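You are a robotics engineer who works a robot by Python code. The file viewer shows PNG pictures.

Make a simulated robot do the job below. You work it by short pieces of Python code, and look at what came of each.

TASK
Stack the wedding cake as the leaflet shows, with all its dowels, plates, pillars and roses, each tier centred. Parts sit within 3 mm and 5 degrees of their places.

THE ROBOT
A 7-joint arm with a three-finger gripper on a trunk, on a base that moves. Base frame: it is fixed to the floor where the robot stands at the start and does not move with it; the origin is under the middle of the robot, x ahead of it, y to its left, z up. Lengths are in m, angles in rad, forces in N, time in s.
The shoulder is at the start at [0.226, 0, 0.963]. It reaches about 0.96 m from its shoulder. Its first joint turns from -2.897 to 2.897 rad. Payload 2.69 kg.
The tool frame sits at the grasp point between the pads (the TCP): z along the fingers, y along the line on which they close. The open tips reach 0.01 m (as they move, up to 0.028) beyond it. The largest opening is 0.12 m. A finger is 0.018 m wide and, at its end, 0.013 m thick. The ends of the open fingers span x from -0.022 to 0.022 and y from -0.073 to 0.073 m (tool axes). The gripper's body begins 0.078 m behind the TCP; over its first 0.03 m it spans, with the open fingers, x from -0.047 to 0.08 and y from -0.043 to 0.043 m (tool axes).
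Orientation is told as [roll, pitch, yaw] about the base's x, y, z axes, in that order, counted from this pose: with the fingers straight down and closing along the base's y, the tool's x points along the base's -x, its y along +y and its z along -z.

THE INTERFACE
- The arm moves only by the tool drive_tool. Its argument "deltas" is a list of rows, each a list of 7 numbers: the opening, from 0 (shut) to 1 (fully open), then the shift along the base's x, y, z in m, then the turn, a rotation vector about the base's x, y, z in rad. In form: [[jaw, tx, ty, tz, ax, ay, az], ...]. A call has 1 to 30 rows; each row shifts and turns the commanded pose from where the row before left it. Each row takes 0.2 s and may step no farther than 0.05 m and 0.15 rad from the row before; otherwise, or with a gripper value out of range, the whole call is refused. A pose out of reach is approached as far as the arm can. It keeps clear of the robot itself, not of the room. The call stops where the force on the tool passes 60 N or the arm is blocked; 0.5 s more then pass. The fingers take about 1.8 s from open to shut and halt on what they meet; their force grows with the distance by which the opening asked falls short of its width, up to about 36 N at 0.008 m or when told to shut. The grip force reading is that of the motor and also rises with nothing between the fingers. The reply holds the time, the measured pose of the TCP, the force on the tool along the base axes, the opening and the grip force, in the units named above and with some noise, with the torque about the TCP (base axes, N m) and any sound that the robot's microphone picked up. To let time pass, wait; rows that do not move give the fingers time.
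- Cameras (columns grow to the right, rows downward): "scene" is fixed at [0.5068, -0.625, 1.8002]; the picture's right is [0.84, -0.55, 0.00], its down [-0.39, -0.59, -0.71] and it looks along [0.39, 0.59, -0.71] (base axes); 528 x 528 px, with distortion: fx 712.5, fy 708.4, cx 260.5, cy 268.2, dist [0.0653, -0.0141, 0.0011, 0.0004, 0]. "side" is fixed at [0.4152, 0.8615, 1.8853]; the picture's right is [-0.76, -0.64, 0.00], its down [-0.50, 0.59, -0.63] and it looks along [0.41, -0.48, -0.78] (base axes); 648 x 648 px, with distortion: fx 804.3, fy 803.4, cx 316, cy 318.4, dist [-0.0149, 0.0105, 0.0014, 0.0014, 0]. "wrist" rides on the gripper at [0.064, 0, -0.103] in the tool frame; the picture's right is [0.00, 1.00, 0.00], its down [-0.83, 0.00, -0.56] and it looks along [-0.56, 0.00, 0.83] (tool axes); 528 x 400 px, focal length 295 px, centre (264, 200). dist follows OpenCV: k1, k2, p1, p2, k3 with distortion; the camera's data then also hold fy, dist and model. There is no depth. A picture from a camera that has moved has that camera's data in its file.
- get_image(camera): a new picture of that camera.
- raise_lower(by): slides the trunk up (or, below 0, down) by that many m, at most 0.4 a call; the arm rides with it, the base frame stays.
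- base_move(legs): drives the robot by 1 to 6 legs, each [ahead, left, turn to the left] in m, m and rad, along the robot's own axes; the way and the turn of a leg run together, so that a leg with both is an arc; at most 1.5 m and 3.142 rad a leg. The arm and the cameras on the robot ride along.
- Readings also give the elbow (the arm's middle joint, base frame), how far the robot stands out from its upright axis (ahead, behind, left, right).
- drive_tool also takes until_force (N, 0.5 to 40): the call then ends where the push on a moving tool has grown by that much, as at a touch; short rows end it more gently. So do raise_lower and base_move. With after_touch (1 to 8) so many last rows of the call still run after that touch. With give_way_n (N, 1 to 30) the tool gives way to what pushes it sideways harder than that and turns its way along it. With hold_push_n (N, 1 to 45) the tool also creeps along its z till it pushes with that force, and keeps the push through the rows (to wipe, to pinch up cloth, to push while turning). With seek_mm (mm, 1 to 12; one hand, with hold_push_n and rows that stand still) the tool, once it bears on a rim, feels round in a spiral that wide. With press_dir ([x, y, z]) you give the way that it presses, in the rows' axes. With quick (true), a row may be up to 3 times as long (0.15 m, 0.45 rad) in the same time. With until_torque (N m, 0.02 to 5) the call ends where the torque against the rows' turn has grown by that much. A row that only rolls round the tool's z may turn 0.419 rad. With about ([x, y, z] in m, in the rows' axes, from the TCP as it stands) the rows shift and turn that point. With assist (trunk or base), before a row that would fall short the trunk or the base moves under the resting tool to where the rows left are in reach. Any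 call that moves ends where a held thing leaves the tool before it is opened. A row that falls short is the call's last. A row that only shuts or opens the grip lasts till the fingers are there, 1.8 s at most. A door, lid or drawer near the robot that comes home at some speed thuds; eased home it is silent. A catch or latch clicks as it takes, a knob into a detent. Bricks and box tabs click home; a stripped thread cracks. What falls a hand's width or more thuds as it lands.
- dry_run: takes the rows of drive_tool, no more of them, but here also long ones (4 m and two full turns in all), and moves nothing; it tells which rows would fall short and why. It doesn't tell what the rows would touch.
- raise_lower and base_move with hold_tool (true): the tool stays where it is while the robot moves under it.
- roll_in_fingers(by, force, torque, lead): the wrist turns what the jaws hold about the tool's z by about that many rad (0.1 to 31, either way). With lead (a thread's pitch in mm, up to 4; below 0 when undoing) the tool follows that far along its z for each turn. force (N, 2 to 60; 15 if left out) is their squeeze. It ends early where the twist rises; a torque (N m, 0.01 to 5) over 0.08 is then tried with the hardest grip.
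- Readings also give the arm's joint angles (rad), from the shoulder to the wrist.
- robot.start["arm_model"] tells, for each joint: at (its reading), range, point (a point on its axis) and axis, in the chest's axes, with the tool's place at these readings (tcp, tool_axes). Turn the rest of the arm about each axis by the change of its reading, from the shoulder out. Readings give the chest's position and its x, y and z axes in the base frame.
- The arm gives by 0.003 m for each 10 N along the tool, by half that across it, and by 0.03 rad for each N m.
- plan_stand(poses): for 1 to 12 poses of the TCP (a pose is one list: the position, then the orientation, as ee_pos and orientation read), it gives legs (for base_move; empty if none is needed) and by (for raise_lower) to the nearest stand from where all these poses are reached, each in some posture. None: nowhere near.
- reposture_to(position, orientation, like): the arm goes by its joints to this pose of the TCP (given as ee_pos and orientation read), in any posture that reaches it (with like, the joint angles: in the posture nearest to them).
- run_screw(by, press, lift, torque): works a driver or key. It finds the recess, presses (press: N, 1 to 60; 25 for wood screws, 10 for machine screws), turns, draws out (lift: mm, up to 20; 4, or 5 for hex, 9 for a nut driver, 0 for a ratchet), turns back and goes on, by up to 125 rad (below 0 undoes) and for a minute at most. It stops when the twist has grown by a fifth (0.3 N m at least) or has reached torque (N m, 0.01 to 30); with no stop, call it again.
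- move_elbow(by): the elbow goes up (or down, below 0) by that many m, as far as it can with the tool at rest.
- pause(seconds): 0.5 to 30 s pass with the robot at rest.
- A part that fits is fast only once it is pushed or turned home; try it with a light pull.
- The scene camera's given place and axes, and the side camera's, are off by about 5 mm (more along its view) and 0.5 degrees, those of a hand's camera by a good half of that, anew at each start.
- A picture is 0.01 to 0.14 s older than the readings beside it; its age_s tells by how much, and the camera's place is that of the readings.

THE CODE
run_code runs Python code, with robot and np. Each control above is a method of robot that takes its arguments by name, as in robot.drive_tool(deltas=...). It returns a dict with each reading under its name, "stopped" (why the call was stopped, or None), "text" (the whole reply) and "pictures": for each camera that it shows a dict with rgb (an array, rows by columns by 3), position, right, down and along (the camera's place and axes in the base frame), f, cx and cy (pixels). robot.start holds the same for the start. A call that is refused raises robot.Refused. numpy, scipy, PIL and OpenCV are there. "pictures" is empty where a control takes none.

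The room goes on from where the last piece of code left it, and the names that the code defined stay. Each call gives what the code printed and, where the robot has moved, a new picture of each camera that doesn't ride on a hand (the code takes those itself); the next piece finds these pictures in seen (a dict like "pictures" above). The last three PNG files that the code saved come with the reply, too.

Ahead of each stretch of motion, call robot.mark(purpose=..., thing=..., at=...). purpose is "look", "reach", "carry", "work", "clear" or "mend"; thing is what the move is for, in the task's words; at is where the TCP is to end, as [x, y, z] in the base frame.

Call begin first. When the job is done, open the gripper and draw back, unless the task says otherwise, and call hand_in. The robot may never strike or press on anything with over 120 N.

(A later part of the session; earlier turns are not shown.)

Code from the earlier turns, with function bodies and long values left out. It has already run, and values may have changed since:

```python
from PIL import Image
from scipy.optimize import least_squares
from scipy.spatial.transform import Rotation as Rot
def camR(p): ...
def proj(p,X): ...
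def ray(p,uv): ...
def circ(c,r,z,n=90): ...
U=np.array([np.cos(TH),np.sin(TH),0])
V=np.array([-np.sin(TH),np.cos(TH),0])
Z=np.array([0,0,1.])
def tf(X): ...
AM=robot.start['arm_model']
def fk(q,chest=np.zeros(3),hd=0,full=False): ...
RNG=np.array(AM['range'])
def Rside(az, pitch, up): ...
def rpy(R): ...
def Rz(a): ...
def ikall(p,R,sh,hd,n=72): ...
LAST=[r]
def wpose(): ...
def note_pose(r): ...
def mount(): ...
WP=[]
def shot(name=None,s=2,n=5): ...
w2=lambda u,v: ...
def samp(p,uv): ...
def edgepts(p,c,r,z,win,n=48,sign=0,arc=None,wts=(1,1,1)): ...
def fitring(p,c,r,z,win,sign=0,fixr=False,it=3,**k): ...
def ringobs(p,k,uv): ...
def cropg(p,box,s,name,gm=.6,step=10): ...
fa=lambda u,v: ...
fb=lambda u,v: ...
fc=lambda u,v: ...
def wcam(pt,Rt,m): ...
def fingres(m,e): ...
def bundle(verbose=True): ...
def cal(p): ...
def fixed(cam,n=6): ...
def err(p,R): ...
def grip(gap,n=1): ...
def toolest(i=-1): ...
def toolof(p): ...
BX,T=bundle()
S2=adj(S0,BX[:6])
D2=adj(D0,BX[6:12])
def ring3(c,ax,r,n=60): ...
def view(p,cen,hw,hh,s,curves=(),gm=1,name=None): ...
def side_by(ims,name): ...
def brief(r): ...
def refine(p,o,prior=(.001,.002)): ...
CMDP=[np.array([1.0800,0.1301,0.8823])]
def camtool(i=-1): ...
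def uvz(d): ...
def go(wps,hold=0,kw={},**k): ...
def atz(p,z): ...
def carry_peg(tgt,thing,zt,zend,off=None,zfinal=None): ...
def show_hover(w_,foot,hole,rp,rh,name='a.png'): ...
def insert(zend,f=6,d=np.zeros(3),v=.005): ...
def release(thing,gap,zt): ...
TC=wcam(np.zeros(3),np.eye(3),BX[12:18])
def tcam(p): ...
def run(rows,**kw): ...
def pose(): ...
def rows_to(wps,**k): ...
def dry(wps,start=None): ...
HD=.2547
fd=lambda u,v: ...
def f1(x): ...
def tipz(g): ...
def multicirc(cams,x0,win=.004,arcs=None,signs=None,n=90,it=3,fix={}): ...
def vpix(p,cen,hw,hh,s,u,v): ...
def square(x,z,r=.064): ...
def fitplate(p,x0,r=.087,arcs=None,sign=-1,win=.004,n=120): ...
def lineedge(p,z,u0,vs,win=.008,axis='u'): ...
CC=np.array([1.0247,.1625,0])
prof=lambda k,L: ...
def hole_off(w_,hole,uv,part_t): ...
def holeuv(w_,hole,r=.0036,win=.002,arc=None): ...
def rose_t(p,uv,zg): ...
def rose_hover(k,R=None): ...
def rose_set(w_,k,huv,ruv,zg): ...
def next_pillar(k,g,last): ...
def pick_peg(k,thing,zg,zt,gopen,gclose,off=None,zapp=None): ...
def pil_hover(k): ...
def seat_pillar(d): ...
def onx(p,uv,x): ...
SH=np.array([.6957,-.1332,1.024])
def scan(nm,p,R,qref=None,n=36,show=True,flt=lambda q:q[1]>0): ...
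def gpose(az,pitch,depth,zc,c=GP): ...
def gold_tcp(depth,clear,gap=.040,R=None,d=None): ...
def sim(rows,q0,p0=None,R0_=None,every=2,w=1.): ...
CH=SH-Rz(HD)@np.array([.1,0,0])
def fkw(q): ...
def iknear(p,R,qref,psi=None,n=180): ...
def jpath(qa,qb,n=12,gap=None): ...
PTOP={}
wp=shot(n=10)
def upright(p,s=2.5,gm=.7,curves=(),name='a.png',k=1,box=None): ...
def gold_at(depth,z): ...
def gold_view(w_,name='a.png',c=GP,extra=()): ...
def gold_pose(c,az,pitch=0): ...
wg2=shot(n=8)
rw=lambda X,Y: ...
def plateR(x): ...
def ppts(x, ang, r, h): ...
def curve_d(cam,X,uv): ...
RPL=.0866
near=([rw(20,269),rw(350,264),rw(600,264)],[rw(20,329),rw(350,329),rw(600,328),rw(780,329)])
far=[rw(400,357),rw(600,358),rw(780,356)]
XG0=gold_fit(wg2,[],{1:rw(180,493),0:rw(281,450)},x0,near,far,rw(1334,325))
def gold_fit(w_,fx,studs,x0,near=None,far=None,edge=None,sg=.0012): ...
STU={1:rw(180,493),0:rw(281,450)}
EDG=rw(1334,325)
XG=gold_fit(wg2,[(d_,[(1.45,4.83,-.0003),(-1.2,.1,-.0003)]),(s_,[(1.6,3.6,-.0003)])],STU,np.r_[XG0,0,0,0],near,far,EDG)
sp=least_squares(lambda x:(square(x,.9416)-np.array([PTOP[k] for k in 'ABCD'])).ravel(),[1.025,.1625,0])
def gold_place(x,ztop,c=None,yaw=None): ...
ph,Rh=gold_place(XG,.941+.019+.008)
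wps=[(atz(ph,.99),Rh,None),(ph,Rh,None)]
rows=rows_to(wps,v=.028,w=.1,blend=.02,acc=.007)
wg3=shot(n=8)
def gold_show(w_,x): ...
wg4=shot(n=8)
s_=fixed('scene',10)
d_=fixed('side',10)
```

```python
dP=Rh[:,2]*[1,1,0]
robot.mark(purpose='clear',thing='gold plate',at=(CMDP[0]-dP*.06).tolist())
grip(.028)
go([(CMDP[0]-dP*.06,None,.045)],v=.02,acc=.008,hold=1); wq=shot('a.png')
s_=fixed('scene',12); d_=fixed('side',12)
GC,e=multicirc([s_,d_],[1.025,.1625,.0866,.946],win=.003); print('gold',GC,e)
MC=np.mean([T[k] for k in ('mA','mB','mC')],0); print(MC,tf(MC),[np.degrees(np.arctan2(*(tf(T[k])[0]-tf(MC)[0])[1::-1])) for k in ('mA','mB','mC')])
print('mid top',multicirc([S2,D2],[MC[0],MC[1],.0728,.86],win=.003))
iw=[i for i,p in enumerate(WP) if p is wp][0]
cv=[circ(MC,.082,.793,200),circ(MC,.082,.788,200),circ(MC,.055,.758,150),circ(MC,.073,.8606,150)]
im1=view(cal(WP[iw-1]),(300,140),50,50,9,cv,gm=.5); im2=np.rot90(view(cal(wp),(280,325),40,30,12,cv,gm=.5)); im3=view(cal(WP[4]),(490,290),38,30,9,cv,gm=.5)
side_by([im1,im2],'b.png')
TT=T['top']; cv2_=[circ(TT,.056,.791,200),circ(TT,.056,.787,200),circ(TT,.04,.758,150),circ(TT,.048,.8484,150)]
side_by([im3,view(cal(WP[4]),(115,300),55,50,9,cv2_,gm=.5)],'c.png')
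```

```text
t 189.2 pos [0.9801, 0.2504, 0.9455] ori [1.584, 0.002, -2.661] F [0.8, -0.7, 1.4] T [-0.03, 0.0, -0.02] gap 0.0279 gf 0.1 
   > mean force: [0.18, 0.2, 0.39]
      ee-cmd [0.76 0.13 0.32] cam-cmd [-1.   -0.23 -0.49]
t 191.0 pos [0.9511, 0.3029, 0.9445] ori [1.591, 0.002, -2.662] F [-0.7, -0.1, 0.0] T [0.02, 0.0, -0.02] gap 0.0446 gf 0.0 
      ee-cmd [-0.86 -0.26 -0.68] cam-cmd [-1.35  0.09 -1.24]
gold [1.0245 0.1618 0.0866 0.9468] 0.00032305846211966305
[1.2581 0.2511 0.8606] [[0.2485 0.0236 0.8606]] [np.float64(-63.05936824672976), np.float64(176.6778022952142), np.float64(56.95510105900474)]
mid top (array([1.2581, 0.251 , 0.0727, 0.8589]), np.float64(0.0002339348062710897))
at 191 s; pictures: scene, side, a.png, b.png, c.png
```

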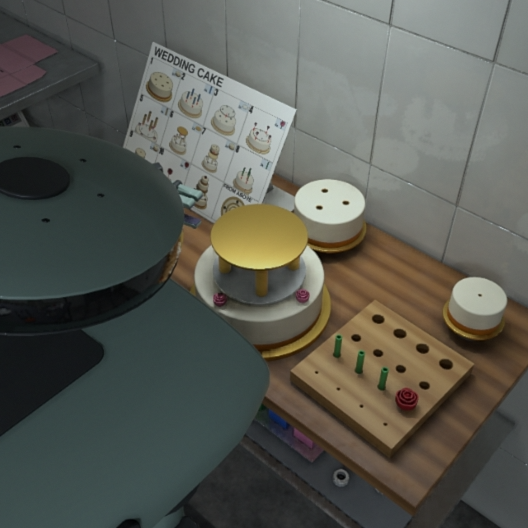

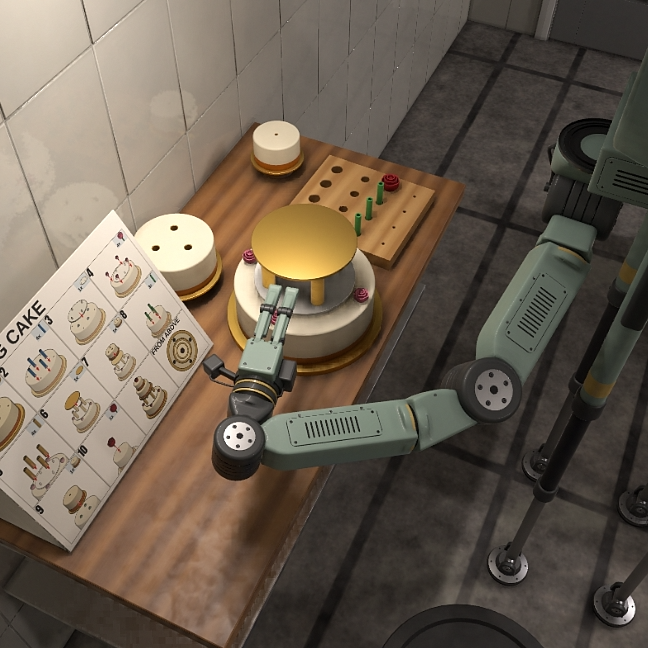

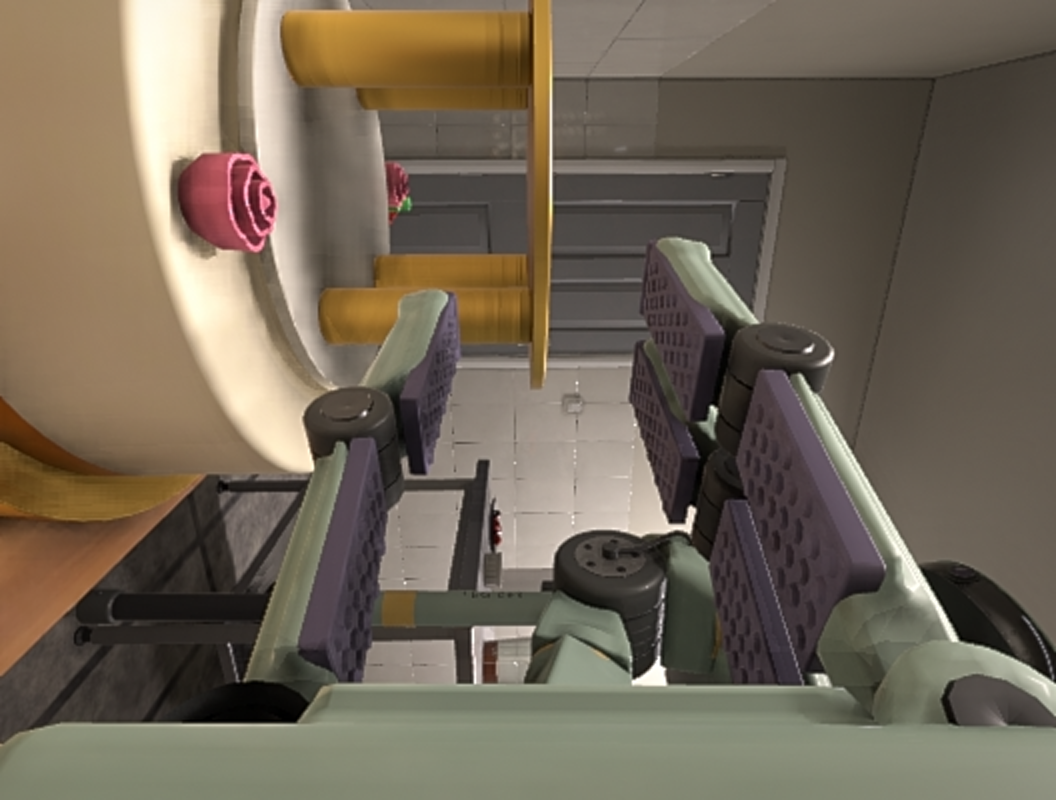

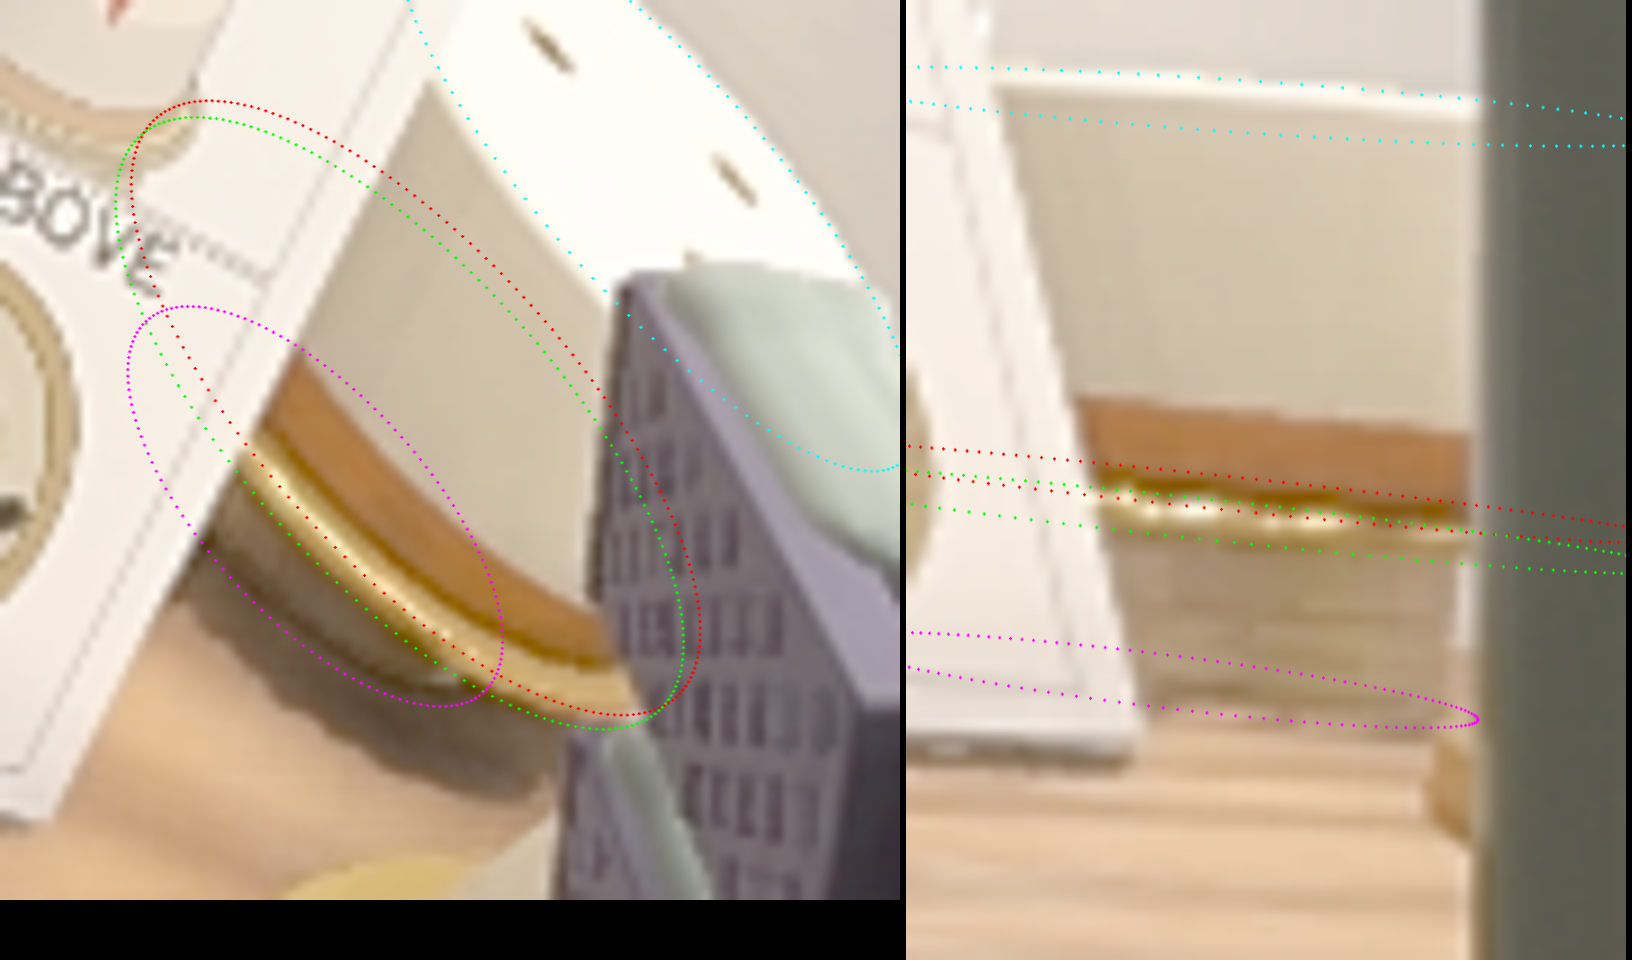

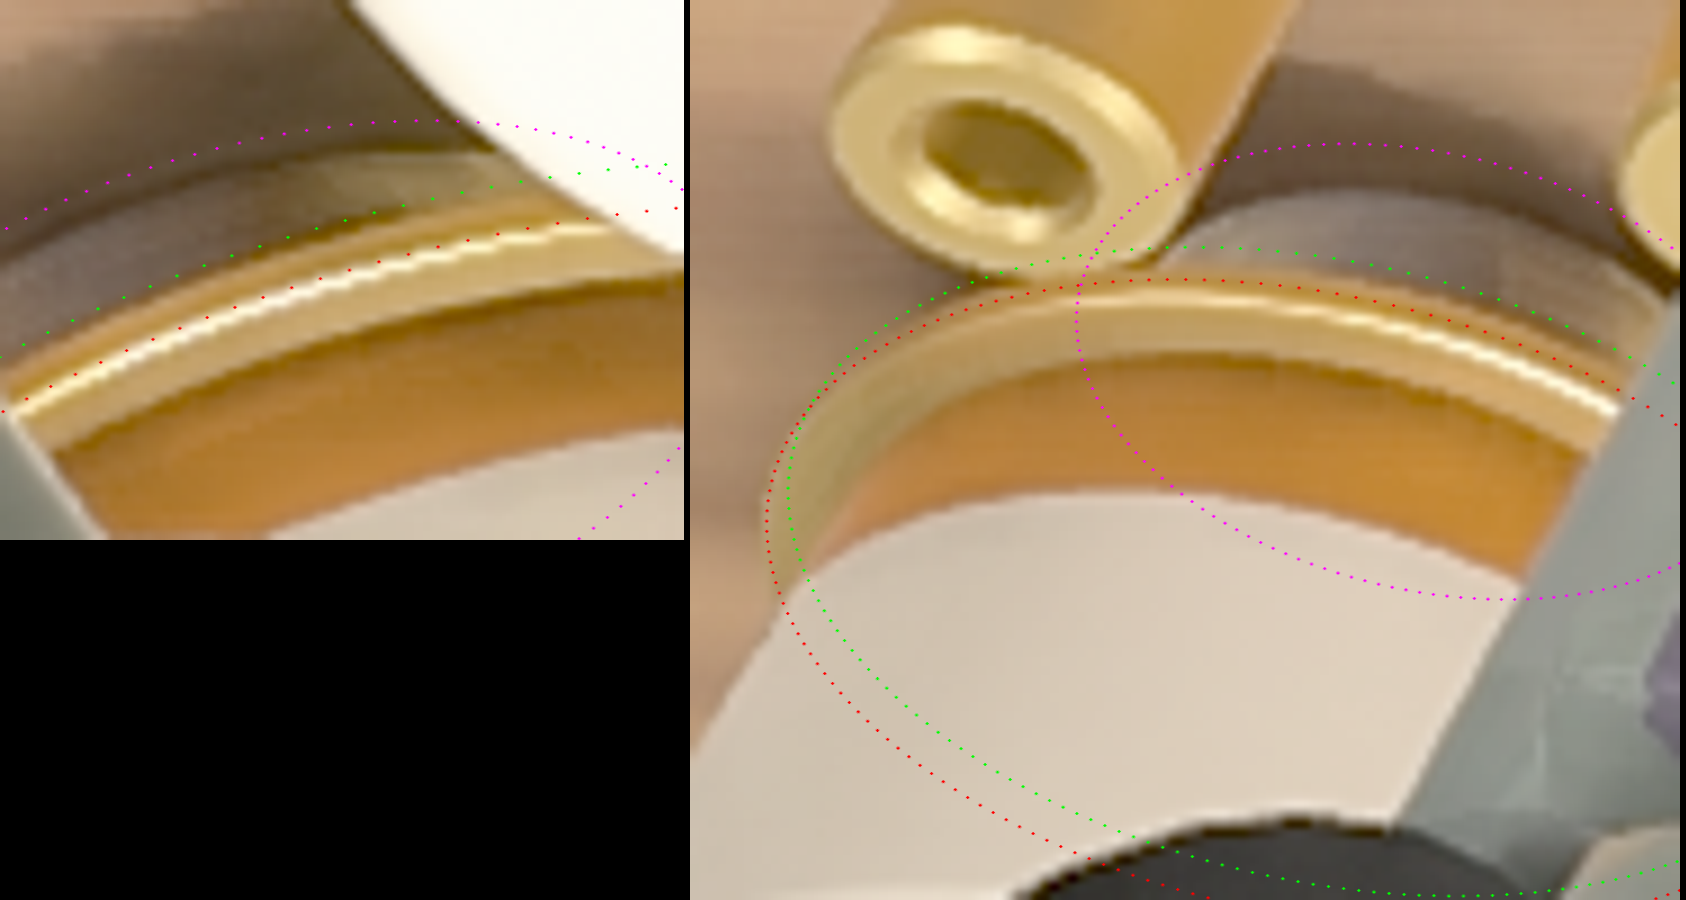

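```python
def d_cyl(X,c,r,z1,z0=.7):
    dr=np.hypot(X[:,0]-c[0],X[:,1]-c[1])-r; dz=np.maximum(X[:,2]-z1,z0-X[:,2]); return np.hypot(np.maximum(dr,0),np.maximum(dz,0))+np.minimum(np.maximum(dr,dz),0)
def d_box(X,lo,hi):
    d=np.maximum(np.array(lo)-X,X-np.array(hi)); return np.linalg.norm(np.maximum(d,0),axis=1)+np.minimum(d.max(1),0)
def d_leaf(X):
    n=np.array([-.268,.15]); n/=np.linalg.norm(n); a=(X[:,0]-.110)*n[0]+(X[:,2]-.758)*n[1]
    d=np.c_[a,X[:,2]-1.03,.132-X[:,1],X[:,1]-.56]; return np.linalg.norm(np.maximum(d,0),axis=1)+np.minimum(d.max(1),0)
ENV={'table':lambda X:d_box(X,[-.155,-.461,.72],[.345,.577,.758]),'wall':lambda X:.343-X[:,0],'board':lambda X:d_cyl(X,(0,-.0016),.14,.772),'cake':lambda X:d_cyl(X,(0,-.0016),.122,.872),
'upper':lambda X:d_cyl(X,(0,-.0016),.087,.947),'rack':lambda X:d_box(X,[-.112,-.395,.75],[.142,-.165,.787]),'green':lambda X:d_box(X,[-.028,-.309,.75],[-.009,-.195,.837]),'red':lambda X:d_cyl(X,(-.0235,-.352),.02,.817),
'toptier':lambda X:d_cyl(X,(.2253,-.338),.056,.849),'mid':lambda X:d_cyl(X,(.2485,.0236),.082,.861),'leaf':d_leaf}
def body(q,gap,sh=None,hd=None):
    sh=SH if sh is None else sh; hd=HD if hd is None else hd
    p,R,Pj,Aj=fk(q,sh-Rz(hd)@np.array([.1,0,0]),hd,full=True); S=[]
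    seg=lambda a,b,n:[a+(b-a)*t for t in np.linspace(0,1,n)]
    S+=[(x,.05,'upper arm') for x in seg(Pj[2],Pj[3],6)]+[(Pj[3]+Aj[3]*s,.05,'elbow') for s in (-.025,.025)]
    S+=[(x,.046,'forearm') for x in seg(Pj[4],Pj[5]+(Pj[4]-Pj[5])*.15,8)]+[(Pj[5]+Aj[5]*s,.04,'wrist') for s in (-.018,.018)]
    S+=[(p-R[:,2]*z,.036,'flange') for z in (.2,.17,.15)]
    S+=[(p+R@[x,y,z],0,'body') for x in (-.047,0,.047) for y in (-.043,.043) for z in (-.078,-.11,-.14)]
    S+=[(p+R@[.068,0,-.112],.022,'camera')]
    tz=float(tipz(gap)); 
    for xs,sy in (((-.009,.009),-1),((-.022,.022),1)):
        S+=[(p+R@[x,sy*(gap/2+dy),tz+dz],0,'finger') for x in xs for dy,dz in ((0,0),(.013,0),(.0195,-.053))]
    return tf(np.array([s[0] for s in S])),np.array([s[1] for s in S]),[s[2] for s in S]
def clear(q,gap,skip=(),n=2,**k):
    X,r,nm=body(q,gap,**k); out=[]
    for e,f in ENV.items():
        if e in skip: continue
        d=f(X)-r; i=d.argmin(); out.append((round(float(d[i]),3),e,nm[i]))
    return sorted(out)[:n]
def mid_pose(az,pitch,depth,zaxis,c=MC,gap=.088):
    R=Rside(az,pitch,-1); d=np.cos(az)*U+np.sin(az)*V
    low=atz(c-d*(.081-depth),0); tip=low+d*(gap/2*np.sin(pitch)); tip[2]=zaxis
    return tip-R[:,2]*float(tipz(gap)),R
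def scan2(nm,p,R,gap,skip,flt,sh=None,hd=None,n=36):
    print(nm)
    for s in ikall(p,R,SH if sh is None else sh,HD if hd is None else hd,n):
        if s[1][1]>0 and flt(s[1]): print('  ',round(s[0],2),'psi',round(np.degrees(s[3])),s[1].round(2),tf(s[2])[0].round(2),clear(s[1],gap,skip+('table',),sh=sh,hd=hd),clear(s[1],gap,tuple(e for e in ENV if e!='table'),sh=sh,hd=hd))
for az in (58,):
    scan2('pick %d'%az,*mid_pose(np.radians(az),np.radians(5),.022,.8275),.088,('mid',),lambda q:q[1]>1.1 and q[5]>0)
scan2('place -52',*mid_pose(np.radians(-55),.03,-.007,.985,CC),.072,('upper',),lambda q:q[1]>1.1 and q[5]>0 and q[2]>0,n=24)
scan2('place 121',*mid_pose(np.radians(121),.03,-.007,.985,CC),.072,('upper',),lambda q:q[1]>1.1 and q[5]>0,n=24)
print(LAST[0]['joint angles'])
```

```text
pick 58
   0.79 psi -100 [ 1.02  1.22 -1.74  1.77 -0.38  0.22 -0.02] [-0.19 -0.47  0.9 ] [(-0.014, 'green', 'forearm'), (-0.001, 'red', 'forearm')] [(0.011, 'table', 'finger')]
   0.72 psi -90 [ 0.99  1.35 -1.85  1.77  0.35  0.22 -0.66] [-0.18 -0.48  0.94] [(-0.001, 'green', 'forearm'), (0.009, 'rack', 'wrist')] [(0.011, 'table', 'finger')]
   0.62 psi -80 [ 0.95  1.48 -1.95  1.77  0.89  0.3  -1.09] [-0.16 -0.47  0.98] [(0.011, 'green', 'forearm'), (0.012, 'rack', 'body')] [(0.011, 'table', 'finger')]
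   0.51 psi -70 [ 0.89  1.6  -2.06  1.77  1.18  0.41 -1.29] [-0.14 -0.46  1.02] [(0.012, 'rack', 'body'), (0.023, 'green', 'forearm')] [(0.011, 'table', 'finger')]
   0.39 psi -60 [ 0.82  1.72 -2.17  1.77  1.37  0.54 -1.37] [-0.13 -0.45  1.06] [(0.012, 'rack', 'body'), (0.024, 'board', 'body')] [(0.011, 'table', 'finger')]
   0.26 psi -50 [ 0.73  1.83 -2.3   1.77  1.51  0.68 -1.41] [-0.11 -0.42  1.09] [(0.012, 'rack', 'body'), (0.024, 'board', 'body')] [(0.011, 'table', 'finger')]
   0.12 psi -40 [ 0.63  1.92 -2.44  1.77  1.62  0.81 -1.41] [-0.1  -0.39  1.12] [(0.012, 'rack', 'body'), (0.024, 'board', 'body')] [(0.011, 'table', 'finger')]
   0.12 psi 40 [-0.49  1.92  2.44  1.77  2.45  1.76 -0.94] [-0.08 -0.06  1.12] [(0.012, 'rack', 'body'), (0.024, 'board', 'body')] [(0.011, 'table', 'finger')]
   0.16 psi 50 [-0.59  1.83  2.3   1.77  2.58  1.84 -0.83] [-0.08 -0.03  1.09] [(0.001, 'upper', 'forearm'), (0.011, 'rack', 'wrist')] [(0.011, 'table', 'finger')]
   0.1 psi 60 [-0.67  1.72  2.17  1.77  2.73  1.91 -0.7 ] [-0.09 -0.    1.06] [(-0.022, 'upper', 'forearm'), (0.009, 'rack', 'wrist')] [(0.011, 'table', 'finger')]
place -52
   0.07 psi 45 [-1.86  2.09  2.19  1.73 -0.59  1.43 -2.53] [-0.46  0.12  1.19] [(0.061, 'cake', 'finger'), (0.159, 'board', 'finger')] [(0.173, 'table', 'finger')]
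   0.25 psi 60 [-1.96  1.92  1.98  1.73 -0.39  1.34 -2.71] [-0.49  0.13  1.13] [(0.061, 'cake', 'finger'), (0.159, 'board', 'finger')] [(0.173, 'table', 'finger')]
   0.1 psi 75 [-2.03  1.73  1.79  1.73 -0.16  1.29 -2.9 ] [-0.52  0.13  1.07] [(0.062, 'cake', 'finger'), (0.159, 'board', 'finger')] [(0.173, 'table', 'finger')]
   0.03 psi 105 [-2.05  1.33  1.44  1.73  0.29  1.31  2.97] [-0.52  0.13  0.94] [(0.062, 'cake', 'finger'), (0.159, 'board', 'finger')] [(0.173, 'table', 'finger')]
   0.22 psi 120 [-2.    1.14  1.26  1.73  0.5   1.39  2.78] [-0.5   0.11  0.88] [(0.062, 'cake', 'finger'), (0.159, 'board', 'finger')] [(0.173, 'table', 'finger')]
place 121
   0.38 psi -120 [ 0.84  1.19 -1.2   1.48 -0.45  1.62  0.3 ] [-0.14 -0.43  0.9 ] [(0.05, 'rack', 'elbow'), (0.062, 'cake', 'finger')] [(0.071, 'table', 'elbow')]
   0.44 psi -105 [ 0.88  1.36 -1.41  1.48 -0.26  1.56  0.13] [-0.15 -0.45  0.95] [(0.061, 'cake', 'finger'), (0.086, 'toptier', 'wrist')] [(0.12, 'table', 'elbow')]
   0.47 psi -90 [ 0.9   1.53 -1.61  1.48 -0.06  1.53 -0.04] [-0.14 -0.46  1.01] [(0.061, 'cake', 'finger'), (0.086, 'toptier', 'wrist')] [(0.173, 'table', 'finger')]
   0.46 psi -75 [ 0.87  1.71 -1.8   1.48  0.13  1.54 -0.21] [-0.14 -0.46  1.06] [(0.061, 'cake', 'finger'), (0.086, 'toptier', 'wrist')] [(0.173, 'table', 'finger')]
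   0.29 psi -60 [ 0.81  1.87 -2.01  1.48  0.33  1.58 -0.39] [-0.13 -0.43  1.12] [(0.061, 'cake', 'finger'), (0.087, 'toptier', 'wrist')] [(0.173, 'table', 'finger')]
   0.14 psi -45 [ 0.71  2.02 -2.24  1.48  0.52  1.65 -0.55] [-0.13 -0.4   1.16] [(0.061, 'cake', 'finger'), (0.089, 'toptier', 'wrist')] [(0.173, 'table', 'finger')]
   0.02 psi -30 [ 0.57  2.14 -2.51  1.48  0.69  1.75 -0.69] [-0.12 -0.36  1.2 ] [(0.061, 'cake', 'finger'), (0.09, 'toptier', 'wrist')] [(0.173, 'table', 'finger')]
[-1.539, 1.21, 1.136, 0.984, 0.459, 2.012, -0.154]
at 191 s; pictures: none, as the robot has not moved
```

```python
from scipy.optimize import minimize
AXS=np.array(AM['axis']); AXS=AXS/np.linalg.norm(AXS,axis=1,keepdims=True); PTS=np.array(AM['point']); AT=np.array(AM['at'])
def fkN(Q):
    n=len(Q); R=np.tile(np.eye(3),(n,1,1)); t=np.zeros((n,3)); P=[];A=[]
    for i in range(7):
        P.append(R@PTS[i]+t); A.append(R@AXS[i]); Ri=Rot.from_rotvec(np.outer(Q[:,i]-AT[i],AXS[i])).as_matrix()
        t=t+np.einsum('nij,nj->ni',R,PTS[i]-Ri@PTS[i]); R=R@Ri
    H=Rz(HD); return (R@np.array(AM['tcp'])+t)@H.T+CH,H@R@np.array(AM['tool_axes']).T,np.stack(P,1)@H.T+CH,np.stack(A,1)@H.T
def bodyN(Q,gap=.05):
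    p,R,Pj,Aj=fkN(Q); X=[];r=[]
    for t in np.linspace(.3,1,4): X.append(Pj[:,2]+(Pj[:,3]-Pj[:,2])*t); r.append(.052)
    for s in (-.025,.025): X.append(Pj[:,3]+Aj[:,3]*s); r.append(.05)
    for t in np.linspace(0,1,6): X.append(Pj[:,4]+(Pj[:,5]-Pj[:,4])*t); r.append(.048)
    for v,rr in (([0,0,-.17],.04),([0,0,-.11],.065),([.068,0,-.112],.024),([0,gap/2+.005,-.025],.026),([0,-gap/2-.005,-.025],.02),([0,gap/2,.015],.026),([0,-gap/2,.015],.018)): X.append(p+R@np.array(v)); r.append(rr)
    return np.stack(X,1),np.array(r),p
def clearN(Q,gap=.05,skip=()):
    X,r,p=bodyN(Q,gap); Y=tf(X.reshape(-1,3)); d=np.min([f(Y) for e,f in ENV.items() if e not in skip],0).reshape(len(Q),-1)-r
    self_=(np.minimum(d_cyl(Y,(-.53,-.2),.17,1.6,1.12),d_cyl(Y,(-.65,-.2),.19,1.2,0))).reshape(len(Q),-1)-r
    return d.min(1),self_[:,4:].min(1),p
def segstats(a,b,n=25):
    Q=a+np.linspace(0,1,n)[:,None]*(b-a); d,s,p=clearN(Q); L=p[-1]-p[0]; t=np.clip((p-p[0])@L/(L@L+1e-9),0,1)
    dev=np.linalg.norm(p-p[0]-t[:,None]*L,axis=1).max(); sink=min(p[0,2],p[-1,2])-p[:,2].min()
    return d,s,dev,sink,np.linalg.norm(np.diff(p,axis=0),axis=1).sum(),p
AZM=np.radians(58); PM=np.radians(5); dM=np.cos(AZM)*U+np.sin(AZM)*V
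pm,RM=mid_pose(AZM,PM,.022,.8275); hovM=pm-dM*.06+Z*.17
qe=iknear(hovM,RM,np.array([.8,1.85,-2.1,1.7,1.3,.6,-1.37]),psi=-65)[1]; qs=np.array(LAST[0]['joint angles']); print(qs,qe,tf(hovM))
def cost(x,verbose=False):
    Qs=[qs]+list(x.reshape(-1,7))+[qe]; J=0
    for i,(a,b) in enumerate(zip(Qs[:-1],Qs[1:])):
        d,s,dev,sink,Lp,p=segstats(a,b); need=np.full(len(d),.06)
        if i==0: need=np.minimum(.06,d[0]+np.arange(len(d))*.006)
        J+=np.abs(b-a).max()*.25+np.linalg.norm(b-a)*.1+Lp+300*(np.maximum(need-d,0)**2).sum()*5+300*(np.maximum(.04-s,0)**2).sum()*5+400*max(dev-.16,0)**2+1000*max(sink-.025,0)**2
        J+=50*(np.maximum(.12-np.minimum(b-RNG[:,0],RNG[:,1]-b),0)**2).sum()
        if verbose: print('seg',i,b.round(2),'clear',d[2:].min().round(3),'self',s.min().round(3),'dev',round(dev,3),'sink',round(sink,3),'len',round(Lp,2),'end',tf(p[-1])[0].round(2),'zmax',p[:,2].max().round(2))
    return J
import time; rng=np.random.default_rng(0); t0=time.time(); best=[]
cands=[np.clip((qs+qe)/2+rng.normal(size=7)*.7,RNG[:,0]+.15,RNG[:,1]-.15) for i in range(1200)]
cs_=sorted(cands,key=cost)[:4]
for c0 in cs_:
    o=minimize(cost,c0,method='Nelder-Mead',options=dict(maxfev=900,adaptive=True)); best.append(o); print(round(o.fun,2)); cost(o.x,True)
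print(time.time()-t0)
```

```text
[-1.539  1.21   1.136  0.984  0.459  2.012 -0.154] [ 1.1257  1.9403 -1.8407  1.9771  1.0615  0.3913 -0.8704] [[ 0.1761 -0.0923  0.9994]]
2.48
seg 0 [-0.52  1.65 -0.69  0.33  0.48  1.89 -0.04] clear 0.048 self 0.213 dev 0.023 sink 0.0 len 0.43 end [0.04 0.16 1.35] zmax 1.35
seg 1 [ 1.13  1.94 -1.84  1.98  1.06  0.39 -0.87] clear 0.07 self 0.202 dev 0.11 sink 0.0 len 0.64 end [ 0.18 -0.09  1.  ] zmax 1.44
2.48
seg 0 [-0.52  1.65 -0.65  0.33  0.42  1.89 -0.49] clear 0.048 self 0.213 dev 0.023 sink 0.0 len 0.43 end [0.04 0.16 1.35] zmax 1.35
seg 1 [ 1.13  1.94 -1.84  1.98  1.06  0.39 -0.87] clear 0.072 self 0.202 dev 0.114 sink 0.0 len 0.64 end [ 0.18 -0.09  1.  ] zmax 1.45
2.49
seg 0 [-0.47  1.66 -0.86  0.38  0.79  1.88 -0.46] clear 0.048 self 0.213 dev 0.025 sink 0.0 len 0.45 end [0.06 0.12 1.36] zmax 1.36
seg 1 [ 1.13  1.94 -1.84  1.98  1.06  0.39 -0.87] clear 0.067 self 0.202 dev 0.085 sink 0.0 len 0.6 end [ 0.18 -0.09  1.  ] zmax 1.44
2.48
seg 0 [-0.51  1.65 -0.7   0.34  0.48  1.89 -0.44] clear 0.048 self 0.213 dev 0.023 sink 0.0 len 0.44 end [0.04 0.15 1.35] zmax 1.35
seg 1 [ 1.13  1.94 -1.84  1.98  1.06  0.39 -0.87] clear 0.071 self 0.202 dev 0.107 sink 0.0 len 0.63 end [ 0.18 -0.09  1.  ] zmax 1.44
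9.949604749679565
at 191 s; pictures: none, as the robot has not moved
```

```python
import inspect
print(ENV)
print({k:np.round(v,4) for k,v in T.items()})
from PIL import Image
for cam in ['scene','side']:
    r_=robot.get_image(camera=cam)
    Image.fromarray(r_['pictures'][cam]['rgb']).resize((1056,1056),Image.LANCZOS).save(f'/tmp/now_{cam}.png')
```

```text
{'table': <function <lambda> at 0x7f23c52ae2a0>, 'wall': <function <lambda> at 0x7f23c52ae200>, 'board': <function <lambda> at 0x7f23c52ae160>, 'cake': <function <lambda> at 0x7f23c52adf80>, 'upper': <function <lambda> at 0x7f23c52ae020>, 'rack': <function <lambda> at 0x7f23c52add00>, 'green': <function <lambda> at 0x7f23c52adee0>, 'red': <function <lambda> at 0x7f23c52ade40>, 'toptier': <function <lambda> at 0x7f23c52adda0>, 'mid': <function <lambda> at 0x7f23c52adbc0>, 'leaf': <function d_leaf at 0x7f23c52ae0c0>}
{'pil0': array([ 1.179 , -0.01  ,  0.8415]), 'pil1': array([ 1.1895, -0.0591,  0.8414]), 'pil2': array([ 1.2001, -0.1084,  0.8414]), 'pil3': array([ 1.2105, -0.1567,  0.8413]), 'blu0': array([ 1.1151, -0.0235,  0.848 ]), 'blu1': array([ 1.1257, -0.0728,  0.8479]), 'blu2': array([ 1.1361, -0.1218,  0.848 ]), 'blu3': array([ 1.1465, -0.1705,  0.848 ]), 'grn0': array([ 1.0617, -0.0352,  0.836 ]), 'grn1': array([ 1.0718, -0.0845,  0.8361]), 'grn2': array([ 1.0823, -0.1332,  0.8361]), 'ros0': array([ 1.0078, -0.0472,  0.8058]), 'ros1': array([ 1.0184, -0.0961,  0.8058]), 'ros2': array([ 1.029 , -0.1451,  0.8058]), 'ros3': array([ 1.0395, -0.1939,  0.8058]), 'red': array([ 1.0927, -0.1823,  0.8152]), 'top': array([ 1.3293, -0.1041,  0.8484]), 'hA': array([1.0803, 0.1306, 0.8507]), 'hB': array([0.9928, 0.1072, 0.8506]), 'hC': array([0.9692, 0.1944, 0.8506]), 'hD': array([1.0565, 0.2178, 0.8506]), 'rA': array([1.0522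, 0.0613, 0.8506]), 'rB': array([0.923 , 0.1351, 0.8506]), 'rC': array([0.9975, 0.2638, 0.8505]), 'rD': array([1.1266, 0.1894, 0.8506]), 'mA': array([1.2803, 0.2264, 0.8606]), 'mB': array([1.2258, 0.2444, 0.8606]), 'mC': array([1.2683, 0.2824, 0.8606]), 'pA': array([0.9764, 0.3849, 0.7864]), 'pB': array([0.8881, 0.3616, 0.7864]), 'pC': array([0.8659, 0.4493, 0.7864]), 'pD': array([0.9532, 0.4736, 0.7864]), 'gA': array([1.0804, 0.1307, 0.874 ]), 'gB': array([0.9931, 0.107 , 0.874 ]), 'gC': array([0.9694, 0.1943, 0.874 ]), 'gD': array([1.0567, 0.218 , 0.874 ])}
at 191 s; pictures: now_scene.png, now_side.png
```

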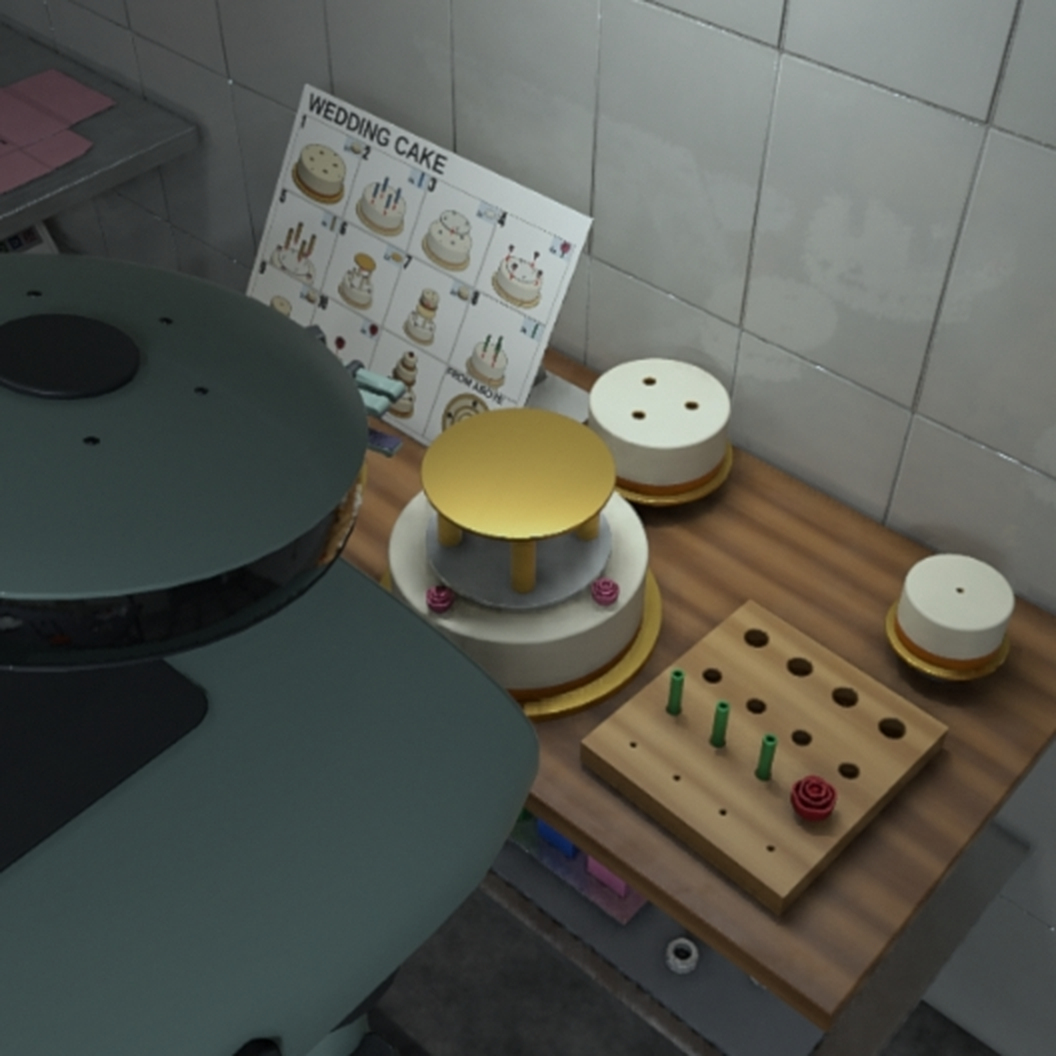

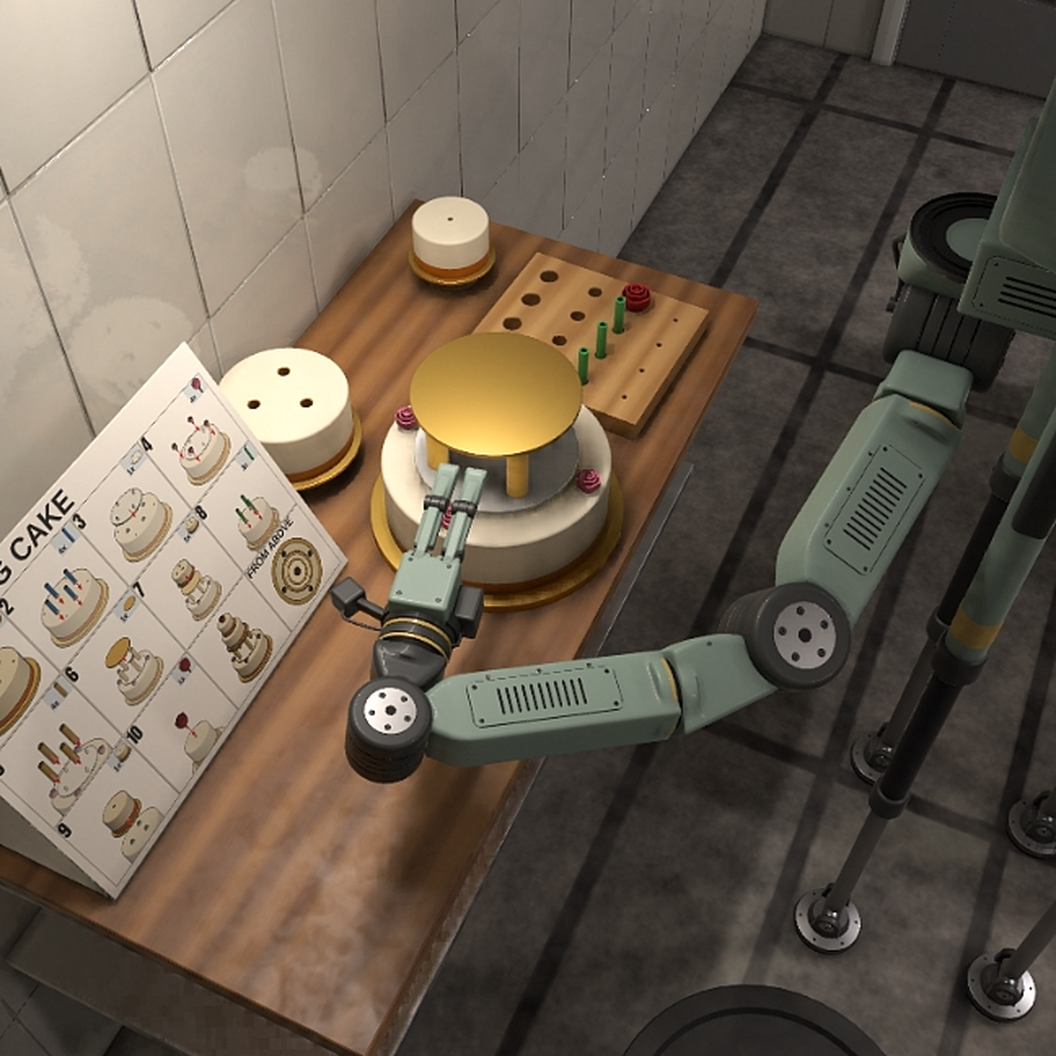

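```python
np.set_printoptions(precision=4,suppress=True,linewidth=160)
print(LAST[0]['text'][:1200])
print(best[0].x)
print(robot.start['arm_model'])
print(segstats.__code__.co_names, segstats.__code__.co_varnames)
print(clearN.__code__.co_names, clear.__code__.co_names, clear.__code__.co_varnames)
print(fkw(np.array(best[0].x[:7])))
print(pm,RM,hovM,dM,AZM,PM)
```

```text
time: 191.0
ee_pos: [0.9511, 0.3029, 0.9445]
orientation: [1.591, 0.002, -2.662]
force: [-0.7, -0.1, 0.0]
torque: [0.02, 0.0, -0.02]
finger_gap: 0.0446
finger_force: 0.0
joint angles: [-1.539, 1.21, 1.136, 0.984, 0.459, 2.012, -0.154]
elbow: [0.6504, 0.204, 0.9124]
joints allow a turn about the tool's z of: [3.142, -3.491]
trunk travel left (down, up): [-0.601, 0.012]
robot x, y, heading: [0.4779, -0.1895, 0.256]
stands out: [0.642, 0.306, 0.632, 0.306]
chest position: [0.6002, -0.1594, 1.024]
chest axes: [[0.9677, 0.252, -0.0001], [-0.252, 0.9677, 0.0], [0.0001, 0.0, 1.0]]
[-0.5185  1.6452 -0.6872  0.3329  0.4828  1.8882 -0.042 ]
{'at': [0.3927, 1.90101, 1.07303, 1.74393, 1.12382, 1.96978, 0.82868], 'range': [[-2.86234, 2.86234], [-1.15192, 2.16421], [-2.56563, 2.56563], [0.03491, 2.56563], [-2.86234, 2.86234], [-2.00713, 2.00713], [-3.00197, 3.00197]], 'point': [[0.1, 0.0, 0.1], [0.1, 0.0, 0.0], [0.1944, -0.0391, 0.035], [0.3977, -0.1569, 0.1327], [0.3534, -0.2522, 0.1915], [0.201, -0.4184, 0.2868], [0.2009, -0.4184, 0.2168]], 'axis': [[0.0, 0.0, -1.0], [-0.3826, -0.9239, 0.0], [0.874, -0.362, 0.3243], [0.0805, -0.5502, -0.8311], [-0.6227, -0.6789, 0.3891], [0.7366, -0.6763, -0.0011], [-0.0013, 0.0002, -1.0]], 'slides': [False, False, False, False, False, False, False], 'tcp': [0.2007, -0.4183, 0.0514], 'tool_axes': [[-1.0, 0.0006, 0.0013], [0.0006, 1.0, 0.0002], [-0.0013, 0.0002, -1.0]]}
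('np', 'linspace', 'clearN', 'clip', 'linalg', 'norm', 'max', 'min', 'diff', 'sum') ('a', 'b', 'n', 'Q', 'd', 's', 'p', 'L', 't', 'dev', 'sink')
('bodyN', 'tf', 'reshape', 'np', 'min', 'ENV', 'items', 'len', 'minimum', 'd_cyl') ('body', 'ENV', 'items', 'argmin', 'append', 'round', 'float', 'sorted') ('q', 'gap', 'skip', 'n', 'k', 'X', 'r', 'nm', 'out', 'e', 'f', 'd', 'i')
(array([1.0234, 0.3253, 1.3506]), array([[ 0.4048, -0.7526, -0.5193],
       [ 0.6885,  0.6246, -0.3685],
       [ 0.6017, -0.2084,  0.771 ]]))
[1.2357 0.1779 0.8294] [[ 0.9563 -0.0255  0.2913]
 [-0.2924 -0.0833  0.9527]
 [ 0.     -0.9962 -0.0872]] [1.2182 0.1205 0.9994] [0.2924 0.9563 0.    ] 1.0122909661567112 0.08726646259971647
at 191 s; pictures: none, as the robot has not moved
```

```python
q0=np.array([-1.539,1.21,1.136,0.984,0.459,2.012,-0.154])
q1=np.array(best[0].x[:7]); qe=np.array([1.126,1.940,-1.841,1.977,1.062,0.391,-0.870])
for qa,qb in [(q0,q1),(q1,qe),(q0,qe)]:
    print('seg')
    for s_ in np.linspace(0,1,11):
        q_=qa+(qb-qa)*s_
        p_,R_=fkw(q_)
        print(round(s_,1), tf(p_).round(3), 'z-dir',R_[:,2].round(2), clear(q_,0.05,n=2))
```

```text
seg
0.0 [[-0.034  0.154  0.945]] z-dir [ 0.46 -0.89  0.02] [(0.037, 'cake', 'finger'), (0.044, 'upper', 'finger')]
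0.1 [[-0.008  0.159  1.013]] z-dir [ 0.48 -0.88  0.06] [(0.053, 'upper', 'finger'), (0.104, 'cake', 'finger')]
0.2 [[0.009 0.159 1.081]] z-dir [ 0.47 -0.87  0.12] [(0.108, 'upper', 'finger'), (0.137, 'cake', 'elbow')]
0.3 [[0.019 0.156 1.144]] z-dir [ 0.44 -0.87  0.22] [(0.116, 'cake', 'elbow'), (0.128, 'upper', 'elbow')]
0.4 [[0.022 0.152 1.202]] z-dir [ 0.37 -0.87  0.32] [(0.099, 'upper', 'elbow'), (0.104, 'cake', 'elbow')]
0.5 [[0.02  0.149 1.251]] z-dir [ 0.27 -0.86  0.43] [(0.075, 'upper', 'elbow'), (0.101, 'cake', 'elbow')]
0.6 [[0.016 0.149 1.291]] z-dir [ 0.14 -0.83  0.54] [(0.062, 'upper', 'elbow'), (0.108, 'cake', 'elbow')]
0.7 [[0.014 0.151 1.32 ]] z-dir [-0.02 -0.77  0.64] [(0.06, 'upper', 'elbow'), (0.121, 'cake', 'elbow')]
0.8 [[0.016 0.154 1.339]] z-dir [-0.19 -0.67  0.71] [(0.067, 'upper', 'upper arm'), (0.127, 'cake', 'elbow')]
0.9 [[0.024 0.157 1.349]] z-dir [-0.36 -0.54  0.76] [(0.065, 'upper', 'elbow'), (0.132, 'cake', 'elbow')]
1.0 [[0.041 0.156 1.351]] z-dir [-0.52 -0.37  0.77] [(0.066, 'upper', 'elbow'), (0.111, 'wall', 'wrist')]
seg
0.0 [[0.041 0.156 1.351]] z-dir [-0.52 -0.37  0.77] [(0.066, 'upper', 'elbow'), (0.111, 'wall', 'wrist')]
0.1 [[0.049 0.124 1.397]] z-dir [-0.59 -0.26  0.76] [(0.071, 'upper', 'elbow'), (0.095, 'wall', 'wrist')]
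0.2 [[0.051 0.105 1.429]] z-dir [-0.64 -0.12  0.76] [(0.078, 'upper', 'elbow'), (0.092, 'wall', 'wrist')]
0.3 [[0.053 0.098 1.442]] z-dir [-0.66  0.05  0.75] [(0.096, 'wall', 'wrist'), (0.099, 'upper', 'elbow')]
0.4 [[0.063 0.098 1.435]] z-dir [-0.64  0.25  0.73] [(0.104, 'wall', 'wrist'), (0.137, 'upper', 'elbow')]
0.5 [[0.083 0.1   1.407]] z-dir [-0.57  0.45  0.69] [(0.112, 'wall', 'wrist'), (0.185, 'upper', 'elbow')]
0.6 [[0.112 0.095 1.357]] z-dir [-0.45  0.65  0.61] [(0.114, 'wall', 'camera'), (0.212, 'green', 'elbow')]
0.7 [[0.146 0.075 1.286]] z-dir [-0.28  0.82  0.49] [(0.102, 'wall', 'camera'), (0.195, 'upper', 'wrist')]
0.8 [[0.175 0.037 1.199]] z-dir [-0.09  0.94  0.33] [(0.098, 'wall', 'camera'), (0.166, 'upper', 'wrist')]
0.9 [[ 0.188 -0.021  1.101]] z-dir [0.12 0.98 0.14] [(0.111, 'upper', 'body'), (0.111, 'wall', 'camera')]
1.0 [[ 0.176 -0.093  0.999]] z-dir [ 0.29  0.95 -0.09] [(0.079, 'upper', 'body'), (0.1, 'cake', 'body')]
seg
0.0 [[-0.034  0.154  0.945]] z-dir [ 0.46 -0.89  0.02] [(0.037, 'cake', 'finger'), (0.044, 'upper', 'finger')]
0.1 [[0.058 0.062 1.081]] z-dir [ 0.39 -0.92  0.  ] [(0.091, 'upper', 'finger'), (0.113, 'cake', 'elbow')]
0.2 [[ 0.084 -0.046  1.226]] z-dir [ 0.3  -0.95  0.07] [(0.05, 'upper', 'elbow'), (0.062, 'cake', 'elbow')]
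0.3 [[ 0.042 -0.133  1.363]] z-dir [ 0.14 -0.96  0.23] [(0.007, 'upper', 'elbow'), (0.079, 'cake', 'elbow')]
0.4 [[-0.044 -0.163  1.473]] z-dir [-0.09 -0.9   0.42] [(0.036, 'upper', 'elbow'), (0.109, 'cake', 'upper arm')]
0.5 [[-0.13  -0.121  1.537]] z-dir [-0.37 -0.7   0.61] [(0.055, 'upper', 'elbow'), (0.128, 'cake', 'elbow')]
0.6 [[-0.168 -0.024  1.541]] z-dir [-0.6  -0.32  0.73] [(0.104, 'upper', 'elbow'), (0.153, 'cake', 'elbow')]
0.7 [[-0.128  0.079  1.478]] z-dir [-0.66  0.18  0.73] [(0.183, 'upper', 'elbow'), (0.192, 'green', 'elbow')]
0.8 [[-0.019  0.125  1.354]] z-dir [-0.49  0.65  0.58] [(0.206, 'upper', 'forearm'), (0.216, 'green', 'elbow')]
0.9 [[0.107 0.068 1.185]] z-dir [-0.12  0.95  0.29] [(0.134, 'upper', 'wrist'), (0.162, 'wall', 'camera')]
1.0 [[ 0.176 -0.093  0.999]] z-dir [ 0.29  0.95 -0.09] [(0.079, 'upper', 'body'), (0.1, 'cake', 'body')]
at 191 s; pictures: none, as the robot has not moved
```

```python
print(LAST[0].keys())
p1,R1=fkw(q1)
print(p1,rpy(R1))
robot.mark(purpose='reach',thing='middle tier',at=[float(x) for x in pm])
try:
    r_=robot.reposture_to(position=[float(x) for x in p1],orientation=[float(x) for x in rpy(R1)],like=[float(x) for x in q1])
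    print(r_['text'])
    note_pose(r_)
except robot.Refused as ex:
    print('refused',ex)
```

```text
dict_keys(['stopped', 'text', 'time', 'ee_pos', 'orientation', 'force', 'torque', 'finger_gap', 'finger_force', 'joint angles', 'elbow', "joints allow a turn about the tool's z of", 'trunk travel left (down, up)', 'robot x, y, heading', 'stands out', 'chest position', 'chest axes', 'pictures'])
[1.0234 0.3253 1.3506] [-2.8776  0.6457 -2.1023]
time: 194.5
ee_pos: [1.0233, 0.3254, 1.3505]
orientation: [-2.877, 0.647, -2.105]
force: [0.0, 0.9, 0.1]
torque: [0.05, 0.01, 0.03]
finger_gap: 0.0446
finger_force: 0.1
joint angles: [-0.538, 1.67, -0.693, 0.278, 0.489, 1.909, -0.031]
elbow: [0.9279, 0.1351, 1.0857]
trunk travel left (down, up): [-0.601, 0.012]
robot x, y, heading: [0.4779, -0.1895, 0.256]
stands out: [0.861, 0.306, 0.473, 0.306]
chest position: [0.5989, -0.1585, 1.0221]
chest axes: [[0.9677, 0.252, 0.0004], [-0.252, 0.9677, -0.0001], [-0.0004, 0.0, 1.0]]
at 194 s; pictures: scene, side
```

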